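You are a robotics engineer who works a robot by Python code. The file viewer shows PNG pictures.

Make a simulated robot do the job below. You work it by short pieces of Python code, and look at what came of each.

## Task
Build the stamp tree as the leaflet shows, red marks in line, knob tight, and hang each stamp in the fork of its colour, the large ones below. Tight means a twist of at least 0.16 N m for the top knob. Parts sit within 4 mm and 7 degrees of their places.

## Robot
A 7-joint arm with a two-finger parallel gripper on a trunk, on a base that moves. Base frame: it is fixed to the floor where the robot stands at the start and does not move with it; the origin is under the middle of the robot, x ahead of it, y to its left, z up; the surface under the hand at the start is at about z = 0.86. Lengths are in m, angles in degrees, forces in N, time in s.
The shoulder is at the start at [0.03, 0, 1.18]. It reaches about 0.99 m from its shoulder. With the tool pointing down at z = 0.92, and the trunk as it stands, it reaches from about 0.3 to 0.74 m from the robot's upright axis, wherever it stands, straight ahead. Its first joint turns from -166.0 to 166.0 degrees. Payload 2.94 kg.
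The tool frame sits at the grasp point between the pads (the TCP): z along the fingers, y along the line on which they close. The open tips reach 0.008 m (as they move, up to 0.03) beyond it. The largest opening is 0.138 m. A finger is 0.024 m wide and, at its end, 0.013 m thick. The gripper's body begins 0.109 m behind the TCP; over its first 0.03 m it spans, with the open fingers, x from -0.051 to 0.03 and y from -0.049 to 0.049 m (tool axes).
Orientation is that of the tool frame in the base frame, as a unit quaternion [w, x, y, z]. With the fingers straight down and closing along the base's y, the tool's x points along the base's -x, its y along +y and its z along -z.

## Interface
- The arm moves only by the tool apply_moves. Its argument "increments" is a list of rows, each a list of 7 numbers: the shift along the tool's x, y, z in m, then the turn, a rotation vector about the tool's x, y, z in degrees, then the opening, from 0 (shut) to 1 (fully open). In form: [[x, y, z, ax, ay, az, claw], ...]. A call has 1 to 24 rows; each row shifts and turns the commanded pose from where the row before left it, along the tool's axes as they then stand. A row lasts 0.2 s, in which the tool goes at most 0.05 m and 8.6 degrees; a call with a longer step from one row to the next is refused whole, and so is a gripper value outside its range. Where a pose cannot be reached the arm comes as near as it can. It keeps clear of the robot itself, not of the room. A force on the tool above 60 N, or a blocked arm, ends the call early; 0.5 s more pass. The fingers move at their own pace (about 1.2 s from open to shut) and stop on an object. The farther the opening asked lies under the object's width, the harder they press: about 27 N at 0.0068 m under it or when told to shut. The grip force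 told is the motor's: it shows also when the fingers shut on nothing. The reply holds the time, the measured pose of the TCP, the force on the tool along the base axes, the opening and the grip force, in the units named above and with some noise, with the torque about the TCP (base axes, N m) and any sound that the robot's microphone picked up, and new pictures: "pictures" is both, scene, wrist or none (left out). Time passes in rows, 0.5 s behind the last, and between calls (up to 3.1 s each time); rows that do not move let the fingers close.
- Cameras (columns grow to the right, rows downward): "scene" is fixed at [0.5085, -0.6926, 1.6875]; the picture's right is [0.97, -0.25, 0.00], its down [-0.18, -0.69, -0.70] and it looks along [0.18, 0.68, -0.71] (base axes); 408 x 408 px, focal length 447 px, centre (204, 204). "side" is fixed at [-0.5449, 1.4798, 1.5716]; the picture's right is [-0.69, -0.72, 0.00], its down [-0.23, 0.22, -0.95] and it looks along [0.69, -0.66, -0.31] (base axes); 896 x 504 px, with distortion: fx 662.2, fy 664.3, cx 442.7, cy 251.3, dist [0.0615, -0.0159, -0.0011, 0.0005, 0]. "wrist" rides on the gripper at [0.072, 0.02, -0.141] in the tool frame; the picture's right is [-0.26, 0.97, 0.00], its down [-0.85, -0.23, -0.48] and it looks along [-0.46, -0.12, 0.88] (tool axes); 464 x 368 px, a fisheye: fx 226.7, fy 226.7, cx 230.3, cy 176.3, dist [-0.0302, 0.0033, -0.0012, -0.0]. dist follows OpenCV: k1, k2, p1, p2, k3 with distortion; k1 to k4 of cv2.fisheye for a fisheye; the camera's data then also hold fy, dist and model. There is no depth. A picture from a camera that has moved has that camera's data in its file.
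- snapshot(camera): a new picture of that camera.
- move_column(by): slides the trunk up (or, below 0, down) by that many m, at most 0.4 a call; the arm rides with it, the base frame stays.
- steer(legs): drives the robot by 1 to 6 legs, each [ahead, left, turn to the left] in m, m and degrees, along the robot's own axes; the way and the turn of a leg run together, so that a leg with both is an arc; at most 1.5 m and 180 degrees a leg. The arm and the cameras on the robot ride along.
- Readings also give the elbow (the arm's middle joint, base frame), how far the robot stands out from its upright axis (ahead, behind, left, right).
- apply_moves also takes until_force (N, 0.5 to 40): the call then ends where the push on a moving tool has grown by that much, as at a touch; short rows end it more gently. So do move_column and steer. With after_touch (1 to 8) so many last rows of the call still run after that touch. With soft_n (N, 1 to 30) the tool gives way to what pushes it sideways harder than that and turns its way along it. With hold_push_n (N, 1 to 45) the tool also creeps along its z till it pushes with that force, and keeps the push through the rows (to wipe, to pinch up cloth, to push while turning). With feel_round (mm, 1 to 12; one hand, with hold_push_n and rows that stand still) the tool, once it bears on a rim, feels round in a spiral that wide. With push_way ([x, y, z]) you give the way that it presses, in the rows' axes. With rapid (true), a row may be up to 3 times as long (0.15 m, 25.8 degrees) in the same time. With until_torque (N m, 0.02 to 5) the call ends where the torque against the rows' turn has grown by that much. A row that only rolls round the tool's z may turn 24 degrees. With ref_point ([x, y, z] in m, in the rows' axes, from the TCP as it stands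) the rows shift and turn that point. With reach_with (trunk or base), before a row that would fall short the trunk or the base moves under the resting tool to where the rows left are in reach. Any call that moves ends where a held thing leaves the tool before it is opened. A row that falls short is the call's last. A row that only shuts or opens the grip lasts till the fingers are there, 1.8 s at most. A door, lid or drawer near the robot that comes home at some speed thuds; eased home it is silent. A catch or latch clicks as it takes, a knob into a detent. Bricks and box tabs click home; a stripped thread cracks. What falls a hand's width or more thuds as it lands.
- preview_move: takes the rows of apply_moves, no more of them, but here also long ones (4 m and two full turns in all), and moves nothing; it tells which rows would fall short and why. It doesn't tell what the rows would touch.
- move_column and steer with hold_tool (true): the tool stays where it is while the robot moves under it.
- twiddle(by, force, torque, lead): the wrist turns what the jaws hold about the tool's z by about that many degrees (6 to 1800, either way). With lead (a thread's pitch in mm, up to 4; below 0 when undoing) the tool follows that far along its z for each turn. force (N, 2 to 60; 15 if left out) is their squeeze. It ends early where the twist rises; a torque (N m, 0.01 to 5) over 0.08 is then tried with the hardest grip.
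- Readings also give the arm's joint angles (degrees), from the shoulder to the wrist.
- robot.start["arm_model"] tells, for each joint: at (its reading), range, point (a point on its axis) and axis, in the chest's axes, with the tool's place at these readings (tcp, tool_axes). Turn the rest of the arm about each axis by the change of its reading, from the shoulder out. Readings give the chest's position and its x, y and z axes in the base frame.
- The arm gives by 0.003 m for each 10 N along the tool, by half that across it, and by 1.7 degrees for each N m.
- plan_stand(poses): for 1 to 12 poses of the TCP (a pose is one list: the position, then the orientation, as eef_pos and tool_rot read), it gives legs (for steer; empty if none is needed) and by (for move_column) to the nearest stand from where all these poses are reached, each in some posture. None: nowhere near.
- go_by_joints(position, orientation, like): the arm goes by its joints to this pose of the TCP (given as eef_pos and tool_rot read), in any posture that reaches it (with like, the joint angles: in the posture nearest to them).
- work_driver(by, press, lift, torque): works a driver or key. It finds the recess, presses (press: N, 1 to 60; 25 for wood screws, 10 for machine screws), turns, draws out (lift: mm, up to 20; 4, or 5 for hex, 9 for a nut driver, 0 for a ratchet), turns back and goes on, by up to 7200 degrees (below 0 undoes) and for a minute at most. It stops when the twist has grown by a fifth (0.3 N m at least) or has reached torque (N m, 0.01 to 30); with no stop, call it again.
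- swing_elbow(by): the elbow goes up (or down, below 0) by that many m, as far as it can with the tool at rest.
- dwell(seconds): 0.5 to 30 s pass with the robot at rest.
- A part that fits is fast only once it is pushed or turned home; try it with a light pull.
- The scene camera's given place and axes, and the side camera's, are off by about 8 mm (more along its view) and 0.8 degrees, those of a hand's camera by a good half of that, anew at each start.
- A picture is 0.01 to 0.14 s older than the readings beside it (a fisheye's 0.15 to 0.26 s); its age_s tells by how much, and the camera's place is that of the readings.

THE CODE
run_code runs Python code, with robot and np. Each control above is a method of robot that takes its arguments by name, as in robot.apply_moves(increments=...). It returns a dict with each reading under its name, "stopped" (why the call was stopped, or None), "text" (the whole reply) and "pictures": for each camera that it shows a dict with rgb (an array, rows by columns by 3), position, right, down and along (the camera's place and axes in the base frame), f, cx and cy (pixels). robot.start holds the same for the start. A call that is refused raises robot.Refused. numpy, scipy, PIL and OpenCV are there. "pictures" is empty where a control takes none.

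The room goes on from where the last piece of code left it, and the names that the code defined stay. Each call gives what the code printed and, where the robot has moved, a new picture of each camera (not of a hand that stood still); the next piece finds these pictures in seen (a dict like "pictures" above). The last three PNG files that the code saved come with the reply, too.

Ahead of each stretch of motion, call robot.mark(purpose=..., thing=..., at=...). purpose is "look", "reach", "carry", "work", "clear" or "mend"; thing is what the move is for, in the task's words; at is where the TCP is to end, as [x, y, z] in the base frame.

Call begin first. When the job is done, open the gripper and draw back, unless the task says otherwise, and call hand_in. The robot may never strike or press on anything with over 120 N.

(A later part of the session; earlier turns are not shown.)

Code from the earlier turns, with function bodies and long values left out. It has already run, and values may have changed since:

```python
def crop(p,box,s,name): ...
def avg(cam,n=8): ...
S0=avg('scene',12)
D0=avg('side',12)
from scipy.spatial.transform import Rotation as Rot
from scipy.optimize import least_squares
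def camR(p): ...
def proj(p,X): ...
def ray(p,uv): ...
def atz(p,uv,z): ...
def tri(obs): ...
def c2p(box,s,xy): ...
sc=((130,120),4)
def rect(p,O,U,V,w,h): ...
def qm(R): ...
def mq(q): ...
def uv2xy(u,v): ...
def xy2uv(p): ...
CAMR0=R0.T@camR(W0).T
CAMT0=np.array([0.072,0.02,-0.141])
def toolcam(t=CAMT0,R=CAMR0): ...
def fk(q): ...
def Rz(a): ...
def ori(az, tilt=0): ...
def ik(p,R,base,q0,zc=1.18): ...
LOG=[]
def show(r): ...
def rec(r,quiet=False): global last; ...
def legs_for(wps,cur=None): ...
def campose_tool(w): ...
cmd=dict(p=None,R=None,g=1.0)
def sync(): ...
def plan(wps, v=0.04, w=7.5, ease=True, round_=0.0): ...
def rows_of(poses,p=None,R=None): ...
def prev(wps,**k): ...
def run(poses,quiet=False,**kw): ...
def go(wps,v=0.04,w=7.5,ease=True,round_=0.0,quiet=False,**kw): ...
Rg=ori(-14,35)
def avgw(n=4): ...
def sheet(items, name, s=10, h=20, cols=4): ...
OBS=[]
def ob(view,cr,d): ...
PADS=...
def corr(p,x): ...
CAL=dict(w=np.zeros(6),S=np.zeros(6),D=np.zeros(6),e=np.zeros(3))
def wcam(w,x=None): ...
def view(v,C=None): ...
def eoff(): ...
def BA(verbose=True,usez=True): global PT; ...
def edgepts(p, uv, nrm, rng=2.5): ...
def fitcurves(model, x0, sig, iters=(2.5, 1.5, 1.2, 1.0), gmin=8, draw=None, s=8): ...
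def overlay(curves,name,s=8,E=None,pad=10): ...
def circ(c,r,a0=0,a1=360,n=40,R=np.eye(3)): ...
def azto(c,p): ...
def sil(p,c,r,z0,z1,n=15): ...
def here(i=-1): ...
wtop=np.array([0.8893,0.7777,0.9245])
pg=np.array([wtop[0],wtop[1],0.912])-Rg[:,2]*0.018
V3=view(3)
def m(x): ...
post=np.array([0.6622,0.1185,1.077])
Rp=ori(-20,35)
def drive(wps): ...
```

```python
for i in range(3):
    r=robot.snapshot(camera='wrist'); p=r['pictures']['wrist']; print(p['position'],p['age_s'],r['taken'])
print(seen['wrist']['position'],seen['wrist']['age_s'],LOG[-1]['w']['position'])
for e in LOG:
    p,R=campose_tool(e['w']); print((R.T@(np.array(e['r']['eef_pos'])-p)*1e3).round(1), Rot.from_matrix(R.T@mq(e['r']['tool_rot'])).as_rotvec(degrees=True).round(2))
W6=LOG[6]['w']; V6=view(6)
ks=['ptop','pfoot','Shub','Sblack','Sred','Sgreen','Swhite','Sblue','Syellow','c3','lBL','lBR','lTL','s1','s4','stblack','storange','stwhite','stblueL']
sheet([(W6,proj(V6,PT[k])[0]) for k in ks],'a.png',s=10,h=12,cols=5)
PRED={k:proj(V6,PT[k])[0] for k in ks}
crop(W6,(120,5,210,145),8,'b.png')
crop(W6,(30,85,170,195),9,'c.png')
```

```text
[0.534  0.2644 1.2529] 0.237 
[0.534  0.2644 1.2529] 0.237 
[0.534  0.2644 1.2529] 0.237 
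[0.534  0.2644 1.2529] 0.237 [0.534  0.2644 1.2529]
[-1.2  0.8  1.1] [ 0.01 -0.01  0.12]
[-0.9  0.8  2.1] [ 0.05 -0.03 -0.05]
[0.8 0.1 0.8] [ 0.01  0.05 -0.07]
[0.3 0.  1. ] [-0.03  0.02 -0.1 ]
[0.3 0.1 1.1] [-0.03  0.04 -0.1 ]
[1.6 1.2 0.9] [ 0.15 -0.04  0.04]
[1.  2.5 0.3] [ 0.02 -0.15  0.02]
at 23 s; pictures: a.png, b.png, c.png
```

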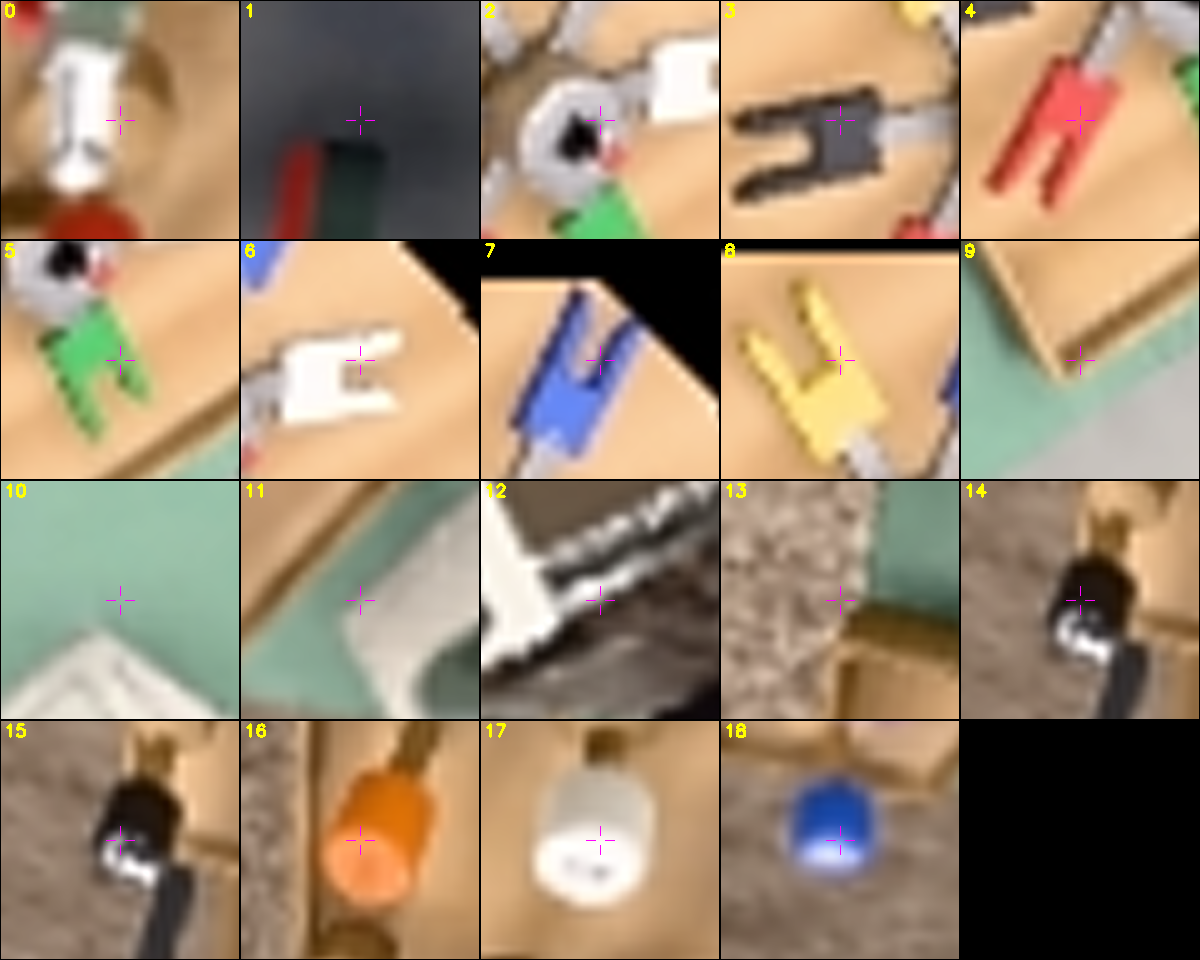

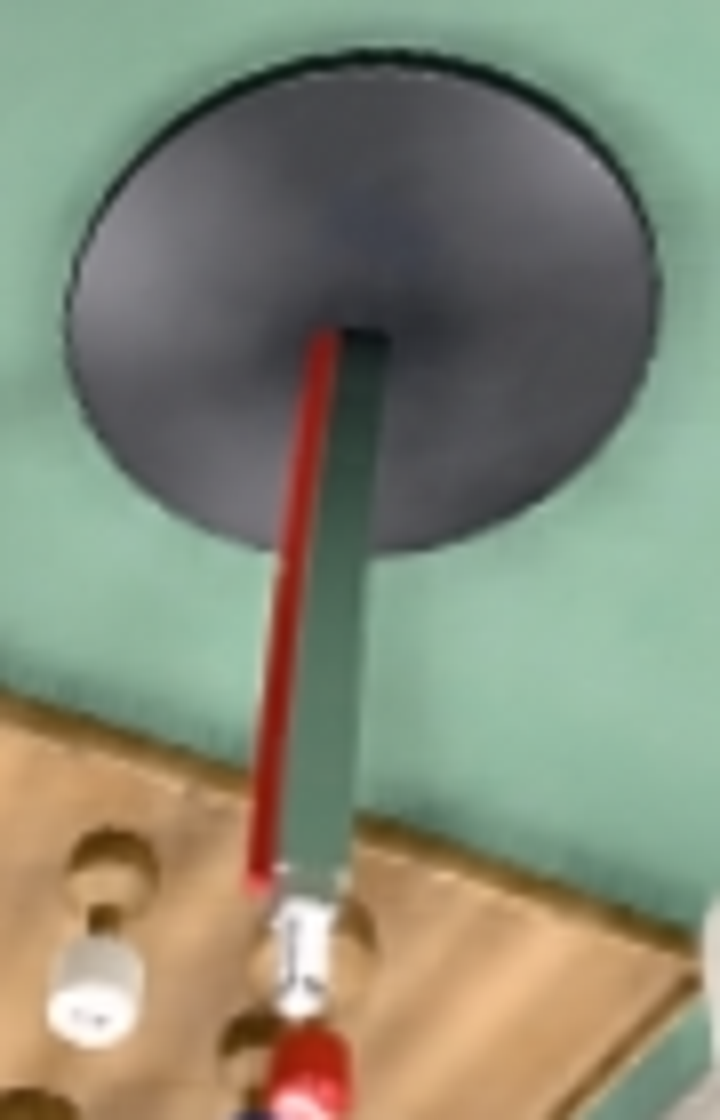

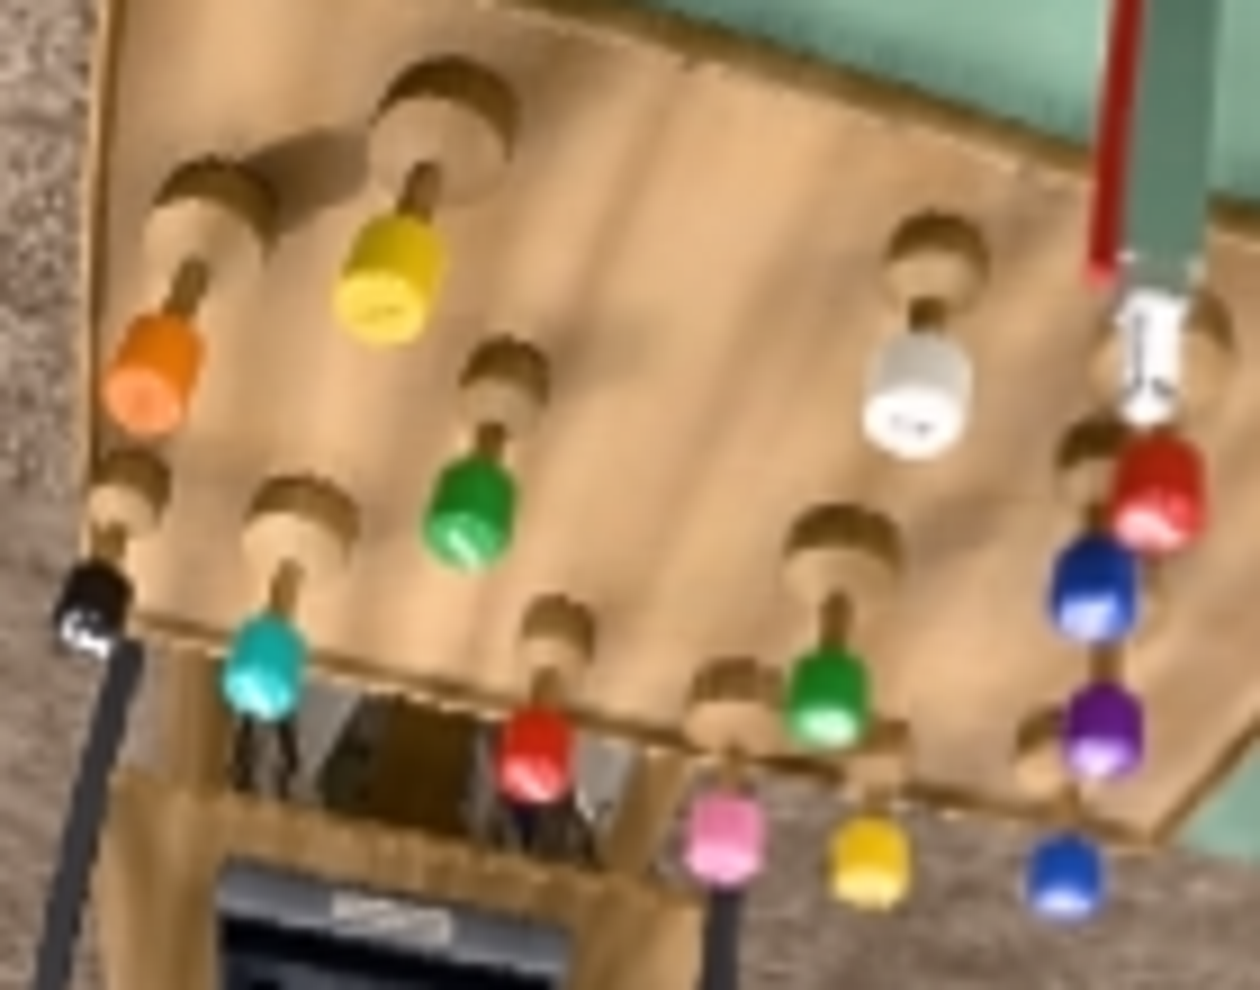

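```python
def settle(t=0.5,n=4):
    rec(robot.dwell(seconds=t)); avgw(n); print(here()[0]); return len(LOG)-1
i=settle(0.8,6)
W7=LOG[i]['w']; V7=view(i)
print(W7['position']-W6['position'])
sheet([(W7,proj(V7,PT[k])[0]) for k in ks],'a.png',s=10,h=12,cols=5)
PRED={k:proj(V7,PT[k])[0] for k in ks}
crop(W7,(120,5,210,145),8,'b.png')
```

```text
#7 t 23.5 pos [0.6579, 0.2011, 1.1792] F [-0.3, 0.2, -0.6] T [-0.01, -0.01, -0.01] open 0.0311 gf 26.5 stop None
  q [-29.0, 17.9, -13.0, 96.4, -0.9, 31.5, 8.6] base [0.0192, 0.3591, -29.2] chest z 1.1794
  >> ['mean force: [0.32, 0.1, -0.2]']
[0.6592 0.1995 1.179 ]
[-0.0008  0.0009  0.0014]
at 23 s; pictures: scene, wrist, side, a.png, b.png
```

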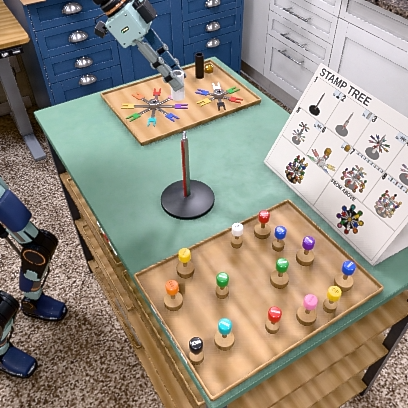

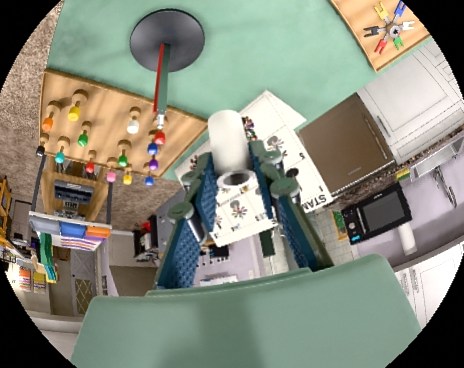

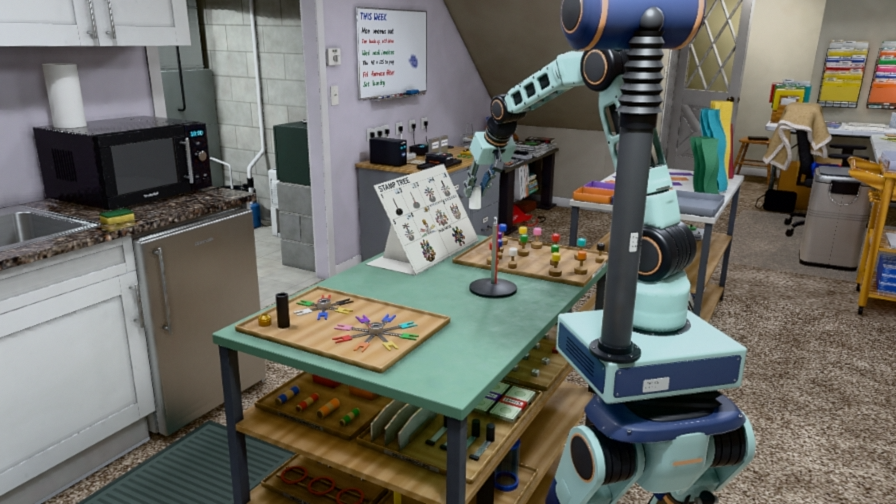

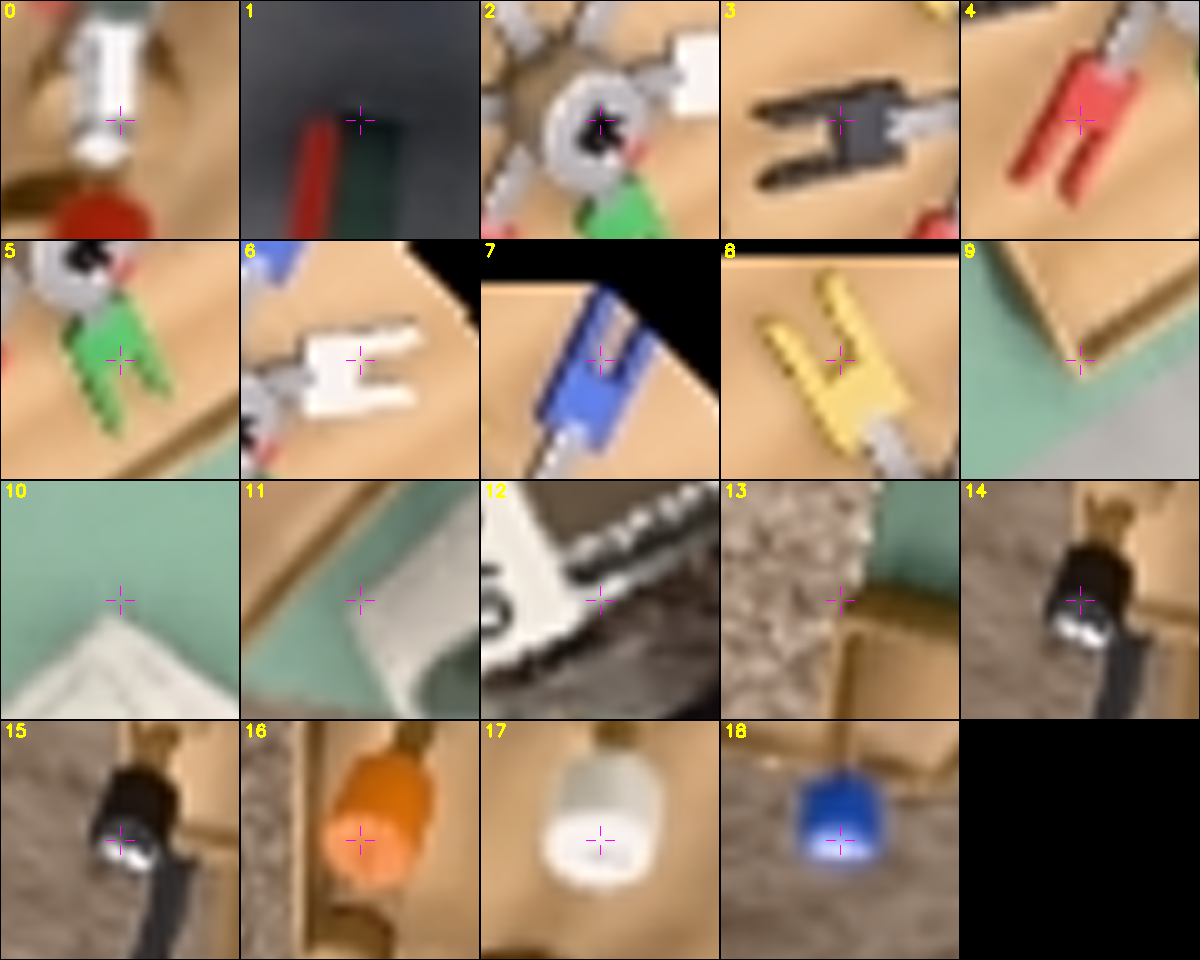

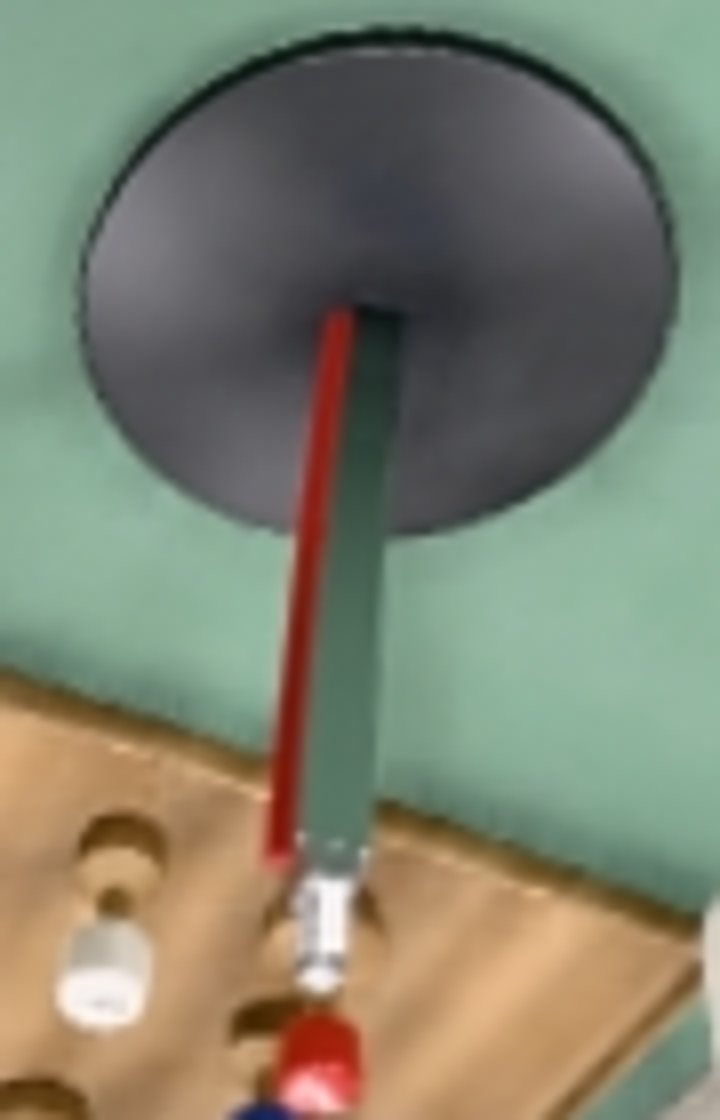

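```python
def tile(k,xy,pred,s=10,h=12,cols=5):
    return pred+(np.array(xy)-np.array([(k%cols)*2*h*s+h*s,(k//cols)*2*h*s+h*s]))/s
for k,xy in {'ptop':(101,146),'pfoot':(349,138),'Shub':(596,133),'Sblack':(833,133),'Sred':(1074,136),'Sgreen':(117,360),'Swhite':(358,372),'Sblue':(598,374),'Syellow':(840,372),'c3':(1082,377),'lBL':(114,611),'lBR':(349,616),'lTL':(586,618),'s1':(838,628)}.items():
    OBS.append((k,7,tile(ks.index(k),xy,PRED[k])))
OBS[:]=[o for o in OBS if not o[0].startswith('st')]
# stamp heads: centroid of the coloured silhouette
ST={'Lred':(536,386),'Lblue':(875,590),'Lpurple':(715,491),'Lgreen':(609,580),'Lyellow':(218,540),'Lorange':(167,669),'Lcyan':(380,824),'Lpink':(722,727),
    'Swhite':(430,437),'Sblue':(602,449),'Sgreen':(370,637),'Syellow':(817,692),'Sred':(579,776),'Sblack':(264,899)}
VS=view('S')
STP={k:atz(VS,c2p(*sc,xy),0.918 if k[0]=='L' else 0.914) for k,xy in ST.items()}
def hull(p,c,r,z0,z1,n=48):
    # outline (3D points) of an upright cylinder as seen by p
    a=azto(np.array(c),p); d=np.linalg.norm((p['position']-np.array(c))[:2]); b=np.degrees(np.arccos(min(r/d,1)))
    out=[(p,circ([c[0],c[1],z0],r,a-b+8,a+b-8,12)),(p,circ([c[0],c[1],z1],r,a+b+8,a+360-b-8,12))]
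    if d>r: out+=sil(p,np.array(c),r,z0+0.002,z1-0.002,5)
    return out
cur=[]
for p in (VS,V7):
    for k,c in STP.items(): cur+=hull(p,c,0.0125,c[2]-0.01,c[2]+0.01)
overlay([c for c in cur if c[0] is VS],'a.png',s=5); overlay([c for c in cur if c[0] is V7],'b.png',s=8)
```

```text
at 23 s; pictures: a.png, b.png
```

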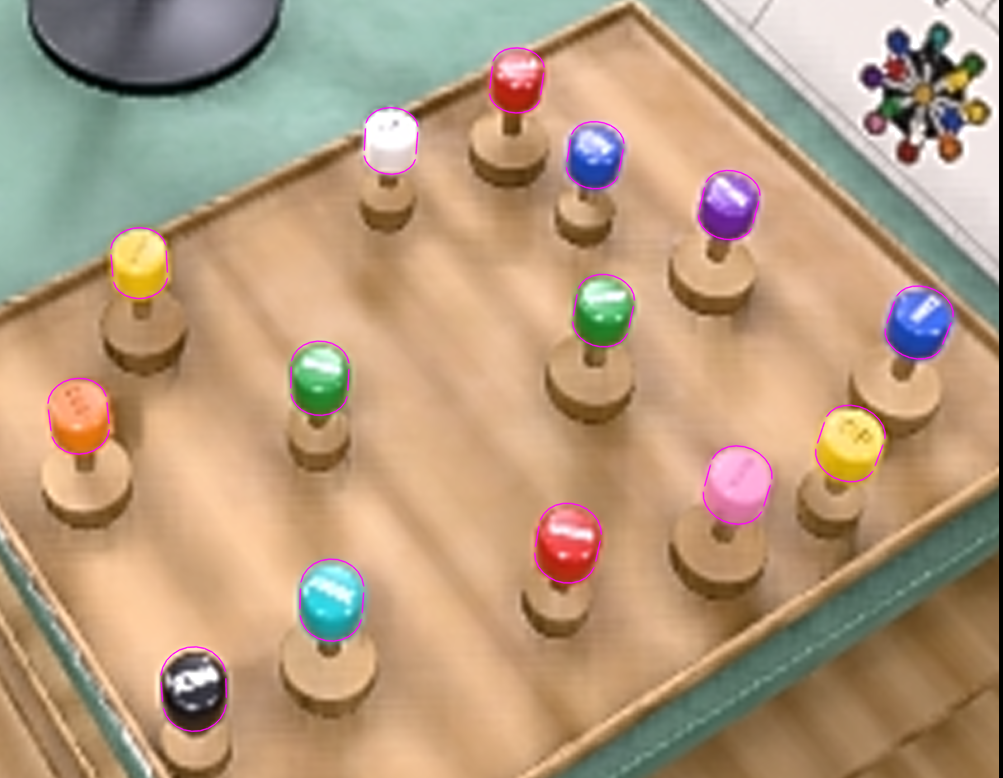

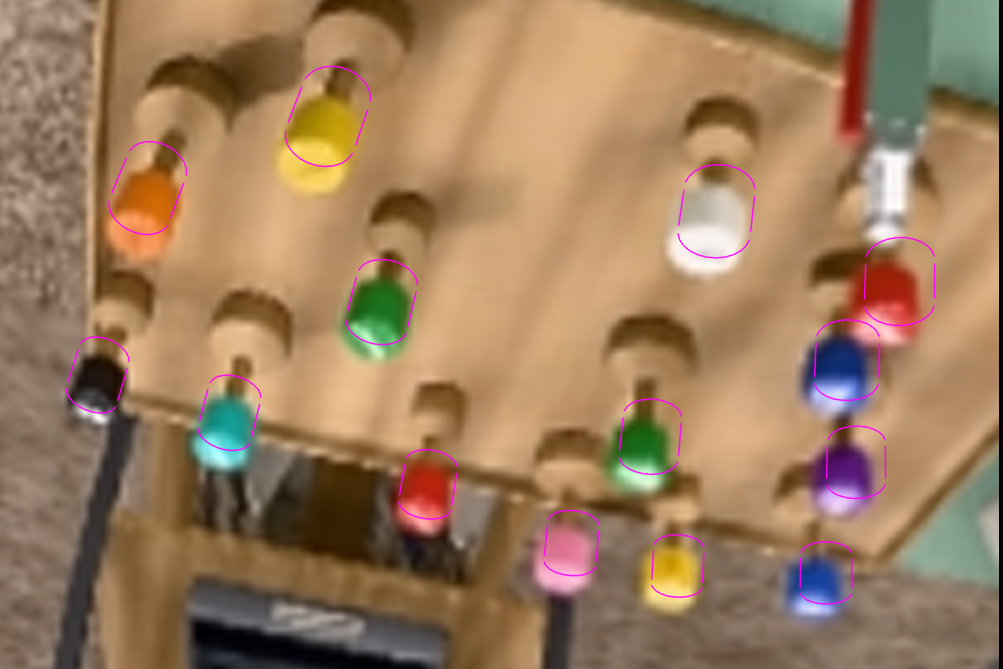

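```python
import io,contextlib
def quiet(f,*a,**k):
    with contextlib.redirect_stdout(io.StringIO()): return f(*a,**k)
def fithead(p,c,r=0.012,h=0.02,iters=(2.5,1.5,1.0)):
    d=c-p['position']; d/=np.linalg.norm(d); e1=np.cross(d,[0,0,1]); e1/=np.linalg.norm(e1); e2=np.cross(d,e1)
    def m(x):
        cc=c+e1*x[0]+e2*x[1]; return hull(p,cc,x[2],cc[2]-x[3]/2,cc[2]+x[3]/2)
    x=quiet(fitcurves,m,[0,0,r,h],[.005,.005,.0005,.001],iters=iters)
    return c+e1*x[0]+e2*x[1],x,m(x)
VD=view('D'); cs={'S':[],'D':[],7:[]}
for k,xy in ST.items():
    c=atz(VS,c2p(*sc,xy),0.9215 if k[0]=='L' else 0.916)
    for v,p in (('S',VS),(7,V7),('D',VD)):
        if v=='D' and k in ('Lred','Lpurple','Sblue','Lpink','Lblue','Sgreen','Syellow'): continue
        cc,x,cv_=fithead(p,c,iters=(1.5,1,1) if v!=7 else (2.2,1.5,1)); cs[v]+=cv_; OBS.append(('h'+k,v,proj(p,cc)[0]))
overlay(cs['S'],'a.png',s=5); overlay(cs[7],'b.png'); overlay(cs['D'],'c.png')
LOOSE={1:(0.006,0.006),2:(0.001,0.002),7:(0.0004,0.001)}
VOFF={}
def view(v,C=None,off=None):
    C=CAL if C is None else C
    if v=='S': return corr(S0,C['S'])
    if v=='D': return corr(D0,C['D'])
    p=wcam(LOG[v]['w'],C['w']); off=VOFF if off is None else off
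    return corr(p,off[v]) if v in off else p
from scipy.sparse import lil_matrix
def BA(verbose=(),usez=True):
    global PT
    cnt={}
    for o in OBS: cnt[o[0]]=cnt.get(o[0],0)+1
    O=[o for o in OBS if cnt[o[0]]>1]
    names=sorted({o[0] for o in O}); views=list({o[1] for o in O})
    X0=np.array([tri([(view(v),uv) for k,v,uv in O if k==n])[0] for n in names])
    lv=sorted({(p[0],p[3]) for p in PADS}); em,es,en=eoff(); nl=len(lv); lo=[v for v in LOOSE if v in views]
    idx={v:(np.array([names.index(k) for k,vv,uv in O if vv==v]),np.array([uv for k,vv,uv in O if vv==v])) for v in views}
    wt={v:np.array([0.15 if names[i][0]=='h' or names[i].endswith('*') else 0.4 for i in idx[v][0]])[:,None] for v in views}
    groups=[([i for i,n in enumerate(names) if n[0] in 'LS' and 'hub' not in n],0.0003),([i for i,n in enumerate(names) if n in ('c1','c2','c3','c4','s1','s2','s4')],0.001),([i for i,n in enumerate(names) if n[:2]=='hL'],0.0002),([i for i,n in enumerate(names) if n[:2]=='hS'],0.0002)]
    n1=21+3*nl; n2=n1+6*len(lo)
    def unpack(x): return dict(w=x[:6],S=x[6:12],D=x[12:18],e=x[18:21]),x[21:n1].reshape(-1,3),dict(zip(lo,x[n1:n2].reshape(-1,6))),x[n2:].reshape(-1,3)
    def f(x,det=False):
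        C,pp,off,X=unpack(x); res=[]; dd={}
        for v in views:
            e=proj(view(v,C,off),X[idx[v][0]])-idx[v][1]; res.append((e/wt[v]).ravel()); dd[v]=e
        tc=toolcam(CAMT0+C['w'][:3],Rot.from_rotvec(C['w'][3:]).as_matrix()@CAMR0)
        Q=np.array([C['e']+[sx*pp[lv.index((v,l)),0],sy*(LOG[v]['r']['opening']/2+pp[lv.index((v,l)),1]),pp[lv.index((v,l)),2]] for v,sx,sy,l,uv in PADS])
        pe=proj(tc,Q)-np.array([p[4] for p in PADS]); res.append(np.ravel(pe)/0.5)
        res+= [C['w'][:3]/0.004,C['w'][3:]/0.007,C['S'][:3]/0.009,C['S'][3:]/0.012,C['D'][:3]/0.009,C['D'][3:]/0.012,(C['e']-em)/(0.0009/np.sqrt(en)),(pp[:,0]-0.012)/0.001,pp[:,1]/0.002]
        res+= [(X[g,2]-X[g,2].mean())/s_ for g,s_ in groups]
        for v in lo: res+=[off[v][:3]/LOOSE[v][0],off[v][3:]/LOOSE[v][1]]
        if usez: res.append([(pp[lv.index((0,'t')),2]-0.008)/0.0015])
        if det: return dd,np.array(pe)
        return np.concatenate(res)
    z0={'t':0.015,'b':-0.02,'m':-0.04}
    x0=np.r_[CAL['w'],CAL['S'],CAL['D'],em,np.ravel([[0.012,0,z0[l]] for v,l in lv]),np.zeros(6*len(lo)),X0.ravel()]
    s=least_squares(f,x0,loss='soft_l1',f_scale=1.5,x_scale=0.001,max_nfev=40)
    C,pp,off,X=unpack(s.x); CAL.update(C); PT=dict(zip(names,X)); VOFF.update(off)
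    sd=np.sqrt(np.diag(np.linalg.inv(s.jac.T@s.jac)))
    print('w mm',C['w'][:3]*1e3,'deg',np.degrees(C['w'][3:]),'sd',sd[:3]*1e3,np.degrees(sd[3:6]))
    print('S',C['S'][:3]*1e3,np.degrees(C['S'][3:]),'D',C['D'][:3]*1e3,np.degrees(C['D'][3:]),'e',C['e']*1e3)
    print(dict(zip(lv,pp.round(4).tolist()))); print({v:np.r_[o[:3]*1e3,np.degrees(o[3:])].round(2) for v,o in off.items()})
    dd,pe=f(s.x,True)
    for v in views:
        print(v,'rms',np.sqrt((dd[v]**2).mean()).round(2),[(names[i],e.round(1)) for i,e in zip(idx[v][0],dd[v]) if np.abs(e).max()>0.8])
    for n in (names if verbose is True else verbose): print(n,PT[n])
BA(True)
```

```text
w mm [ 8.2252 -0.3326 -8.0261] deg [-0.2221 -0.6912  0.2898] sd [0.8113 0.4513 1.3582] [0.0633 0.086  0.0746]
S [-3.9555  0.4196 -4.581 ] [-0.0799  0.6731  0.0889] D [5.7339 4.9438 4.6882] [-0.4443  0.5019 -0.2216] e [0.3943 0.8509 0.8929]
{(0, 'b'): [0.012, 0.0038, -0.0257], (0, 't'): [0.0121, 0.0016, 0.0073], (2, 'm'): [0.0115, 0.003, -0.0457], (2, 't'): [0.0115, 0.0011, 0.0296]}
{1: array([-1.14, -1.4 , -0.9 ,  0.13, -0.09, -0.07]), 2: array([ 0.96, -0.39,  0.28, -0.1 , -0.05, -0.  ]), 7: array([-0.16,  0.61, -0.11,  0.04,  0.02,  0.03])}
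0 rms 0.39 [('Lred', array([-1. ,  0.7]))]
1 rms 0.37 [('Lred', array([ 1. , -0.3])), ('ktop', array([0.2, 1.1]))]
2 rms 0.41 [('Sblue', array([ 1. , -0.4])), ('Sblack', array([-0. ,  1.3])), ('s2', array([-0.3,  1.1]))]
S rms 0.21 []
7 rms 0.3 [('hLpurple', array([-0. ,  1.6]))]
D rms 0.28 []
FL [0.9337 0.8492 0.8578]
Lblue [0.6937 0.4835 0.8693]
Lcyan [0.6273 0.4752 0.8695]
Lgreen [0.5761 0.5152 0.8695]
Lhub [0.6505 0.5605 0.8857]
Lorange [0.6094 0.635  0.8695]
Lpink [0.7266 0.6025 0.8695]
Lpurple [0.7349 0.5366 0.8696]
Lred [0.6737 0.6436 0.8695]
Lyellow [0.5667 0.5836 0.8697]
NL [0.2654 0.6475 0.858 ]
Sblack [0.8596 0.5036 0.8693]
Sblue [0.8208 0.5999 0.8697]
Sgreen [0.9271 0.5864 0.8695]
Shub [0.8693 0.5638 0.8854]
Sred [0.9182 0.5247 0.8695]
Swhite [0.8778 0.6237 0.8696]
Syellow [0.8133 0.5399 0.8696]
btop [0.8389 0.7052 0.9501]
c1 [0.4871 0.6752 0.874 ]
c2 [0.5811 0.3722 0.8738]
c3 [0.9946 0.4996 0.8748]
c4 [0.9024 0.8032 0.8749]
hLblue [ 0.9257 -0.2266  0.9241]
hLcyan [ 0.6395 -0.2903  0.9242]
hLgreen [ 0.7948 -0.1851  0.9239]
hLorange [ 0.5608 -0.1793  0.924 ]
hLpink [ 0.8155 -0.2823  0.9242]
hLpurple [ 0.8726 -0.1432  0.9239]
hLred [ 0.8061 -0.0437  0.9241]
hLyellow [ 0.6033 -0.106   0.9243]
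hSblack [ 0.5787 -0.3095  0.9178]
hSblue [ 0.8274 -0.0939  0.9178]
hSgreen [ 0.6657 -0.1836  0.9179]
hSred [ 0.7402 -0.2868  0.9178]
hSwhite [ 0.7364 -0.0603  0.918 ]
hSyellow [ 0.8718 -0.2728  0.918 ]
ktop [0.8814 0.734  0.8908]
lBL [0.9003 0.2071 0.8639]
lBR [ 1.0146 -0.1968  0.8665]
lTL [1.0459 0.2484 1.1246]
mat2 [ 1.5521  1.7377 -0.0426]
pfoot [0.658  0.1168 0.8798]
ptop [0.6599 0.1172 1.0785]
s1 [ 0.492  -0.0939  0.8742]
s2 [0.9055 0.0411 0.8728]
s4 [ 0.5867 -0.3944  0.8751]
wtop [0.8866 0.7783 0.926 ]
at 23 s; pictures: a.png, b.png, c.png
```

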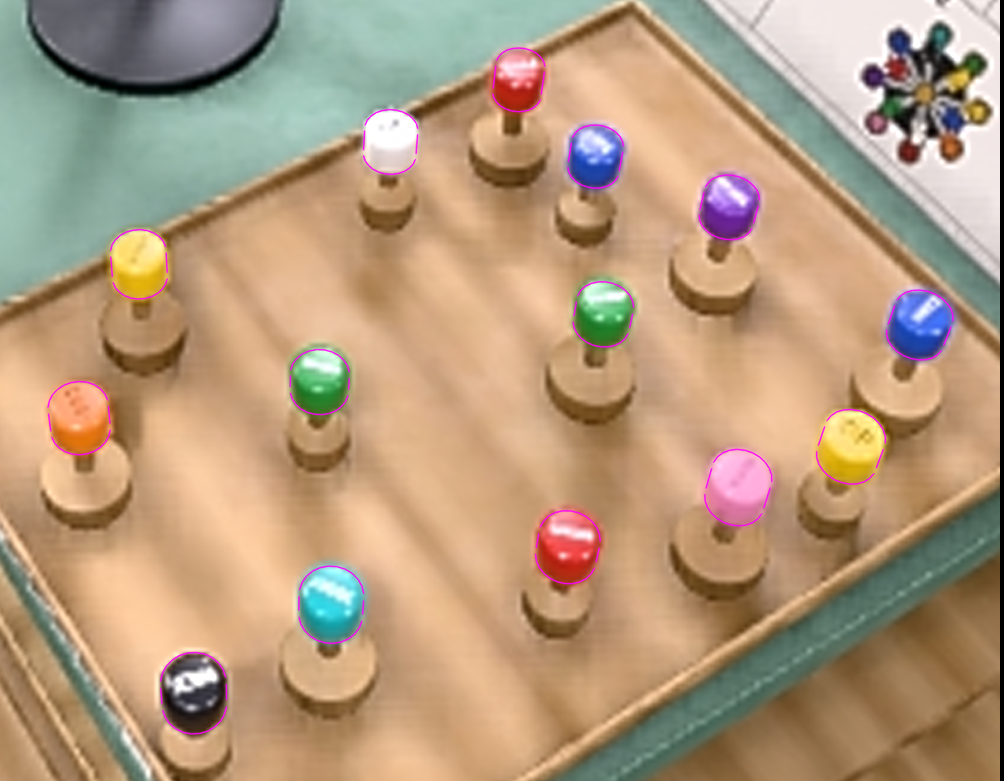

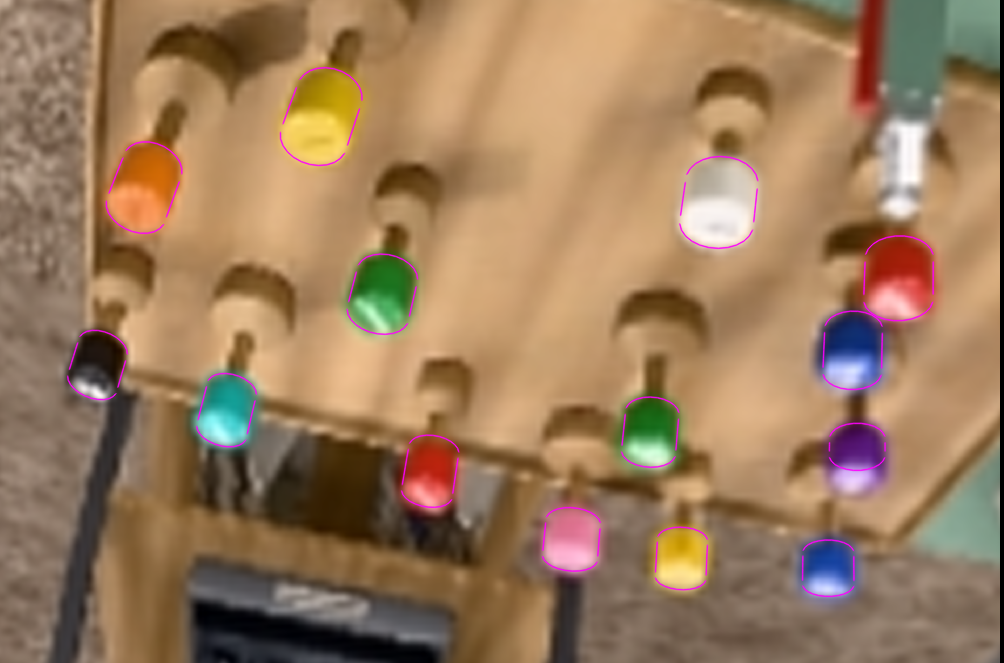

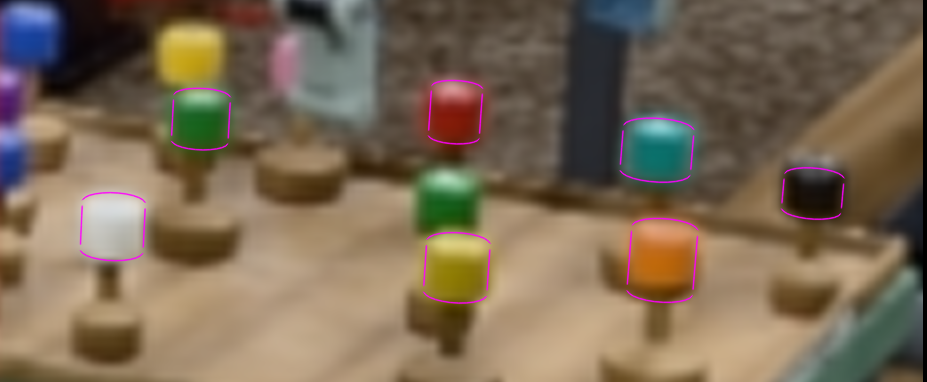

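```python
OBS[:]=[o for o in OBS if not (o[0]=='hLpurple' and o[1]==7) and not (o[0]=='hSblack' and o[1]=='D') and o[0]!='mat2']
V2,V3,V4,V7=view(2),view(3),view(4),view(7)
# black sleeve in views 2,3,5 ; white in 2,3
def slv(p,c,ro,ri,zb,bot=(-70,70)):
    a=azto(c,p); o=[(p,circ(c,ro)),(p,circ(c,ri))]+sil(p,c,ro,zb+0.012,c[2]-0.003)
    if bot: o.append((p,circ([c[0],c[1],zb],ro,a+bot[0],a+bot[1],25)))
    return o
xb=fitcurves(lambda x: slv(V2,x[:3],x[3],x[4],x[5])+slv(V3,x[:3],x[3],x[4],x[5]),[*PT['btop'],0.0155,0.0103,0.865],[.003,.003,.003,.002,.002,.003],draw='a.png')
xw=fitcurves(lambda x: slv(V2,x[:3],x[3],x[4],0.865,None)+slv(V3,x[:3],x[3],x[4],0.865,None),[*PT['wtop'],0.0155,0.0103],[.003,.003,.003,.002,.002],draw='b.png')
V5=view(5); crop(LOG[5]['w'],(190,95,290,215),8,'c.png')
```

```text
fit [0.8383 0.7054 0.9511 0.0154 0.0105 0.865 ] med px 0.2
fit [0.8875 0.7784 0.9253 0.016  0.0103] med px 0.2
at 23 s; pictures: a.png, b.png, c.png
```

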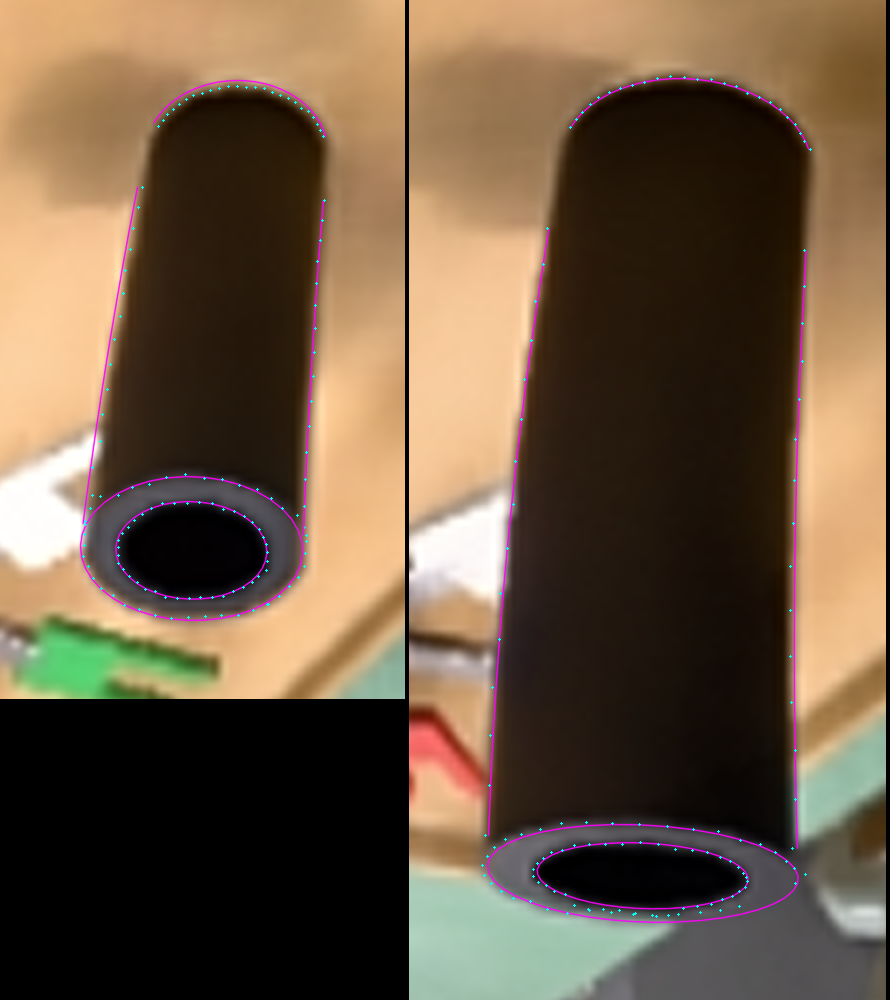

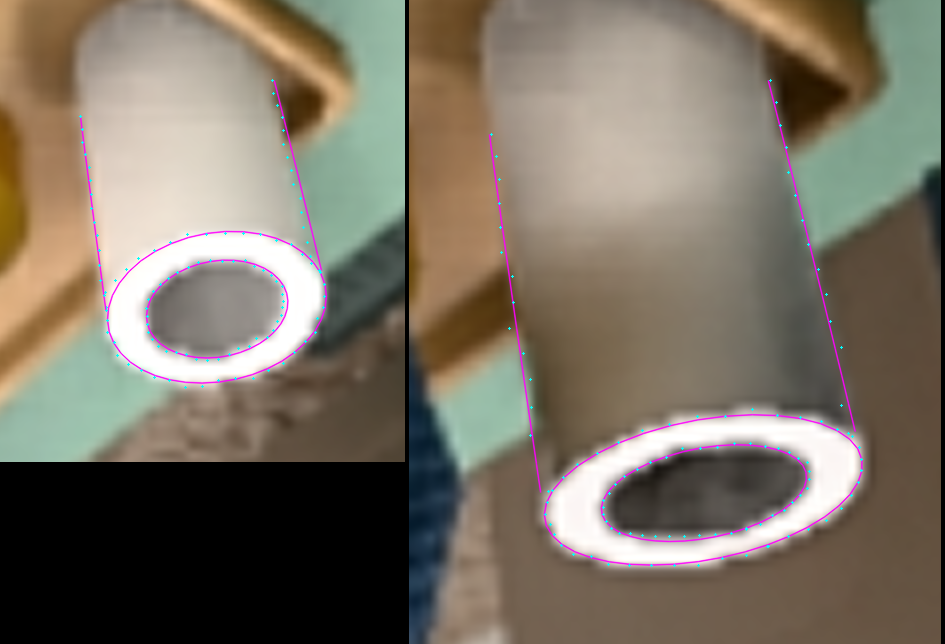

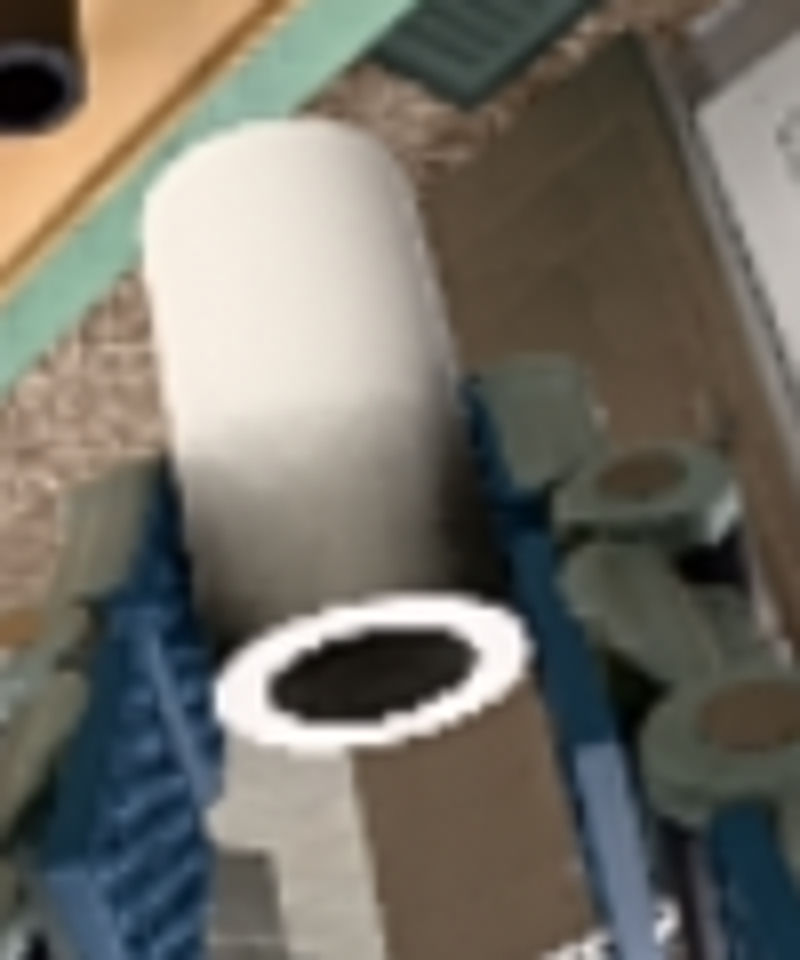

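```python
def tcam(i):
    # the camera in the (true) tool frame
    p=dict(LOG[i]['w']); p['position']=CAMT0+CAL['w'][:3]-CAL['e']; p['right'],p['down'],p['along']=(Rot.from_rotvec(CAL['w'][3:]).as_matrix()@CAMR0).T; return p
def inframe(p,o,R):
    q=dict(p); q['position']=R.T@(p['position']-o); q['right'],q['down'],q['along']=(R.T@camR(p).T).T; return q
def heldsleeve(ids,H,x0,Rup,ro=0.0158,draw='a.png'):
    # Rup: upright frame expressed in the tool frame; x: top centre (in that frame), leans
    def m(x):
        R=Rup@Rot.from_rotvec([x[3],x[4],0]).as_matrix(); o=Rup@x[:3]; out=[]
        for i in ids:
            p=tcam(i); q=inframe(p,o,R); a=azto(np.zeros(3),q)
            cs=[circ([0,0,0],ro),circ([0,0,0],x[5]),circ([0,0,-H],ro,a-75,a+75,25)]+[X for _,X in sil(q,np.zeros(3),ro,-H+0.003,-0.028)]
            out+=[(p,X@R.T+o) for X in cs]
        return out
    x=fitcurves(m,x0,[.002,.002,.002,.02,.02,.001],draw=draw)
    R=Rup@Rot.from_rotvec([x[3],x[4],0]).as_matrix(); o=Rup@x[:3]
    return o,R[:,2],x
p4,R4=here(4); Rup=R4.T
o,ax,x=heldsleeve([5,7],0.060,[*(xw[:3]-p4),0,0,0.0103],Rup)
print('before grip',R4.T@(xw[:3]-p4),'now',o,'axis',ax,'was',R4.T[:,2],np.degrees(x[3:5]))
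SL=dict(top=o,ax=ax,H=0.060)
V0=view(0)
def postm(p,x,key=True):
    c=np.array([x[0],x[1],0]); yaw=x[2]; hw=x[3]; out=[]
    cor=[c+Rz(yaw)@np.array([sx*hw,sy*hw,0]) for sx,sy in ((1,1),(1,-1),(-1,-1),(-1,1))]
    return [(p,np.c_[np.full(12,q[0]),np.full(12,q[1]),np.linspace(0.885,1.055,12)]) for q in cor]
def disk(p,x):
    c=np.array([x[0],x[1],x[3]]); a=azto(c,p)
    return [(p,circ([x[0],x[1],x[4]],x[2],a-70,a+70,30)),(p,circ(c,x[2],a+100,a+165,15)),(p,circ(c,x[2],a-165,a-100,15))]
VS,VD=view('S'),view('D')
xd=fitcurves(lambda x: disk(V7,x)+disk(V0,x)+disk(VS,x)+disk(VD,x),[0.659,0.117,0.07,0.869,0.861],[.003,.003,.003,.003,.003],draw='b.png',s=4)
cur=[]
for p in (V7,V0,VS,VD): cur+=postm(p,[0.6595,0.117,197,0.006])+[(p,circ([0.6595,0.117,1.0785],0.004))]
overlay(cur,'c.png',s=8)
```

```text
fit [ 0.0073 -0.0011  0.0007 -0.0094  0.0037  0.0104] med px 0.12
before grip [-0.0072 -0.0001  0.0066] now [-0.0064  0.0007  0.0036] axis [-0.5777  0.0135 -0.8161] was [-0.5766  0.0034 -0.817 ] [-0.5412  0.2144]
fit [0.6596 0.1173 0.0697 0.8699 0.8608] med px 0.11
at 23 s; pictures: a.png, b.png, c.png
```

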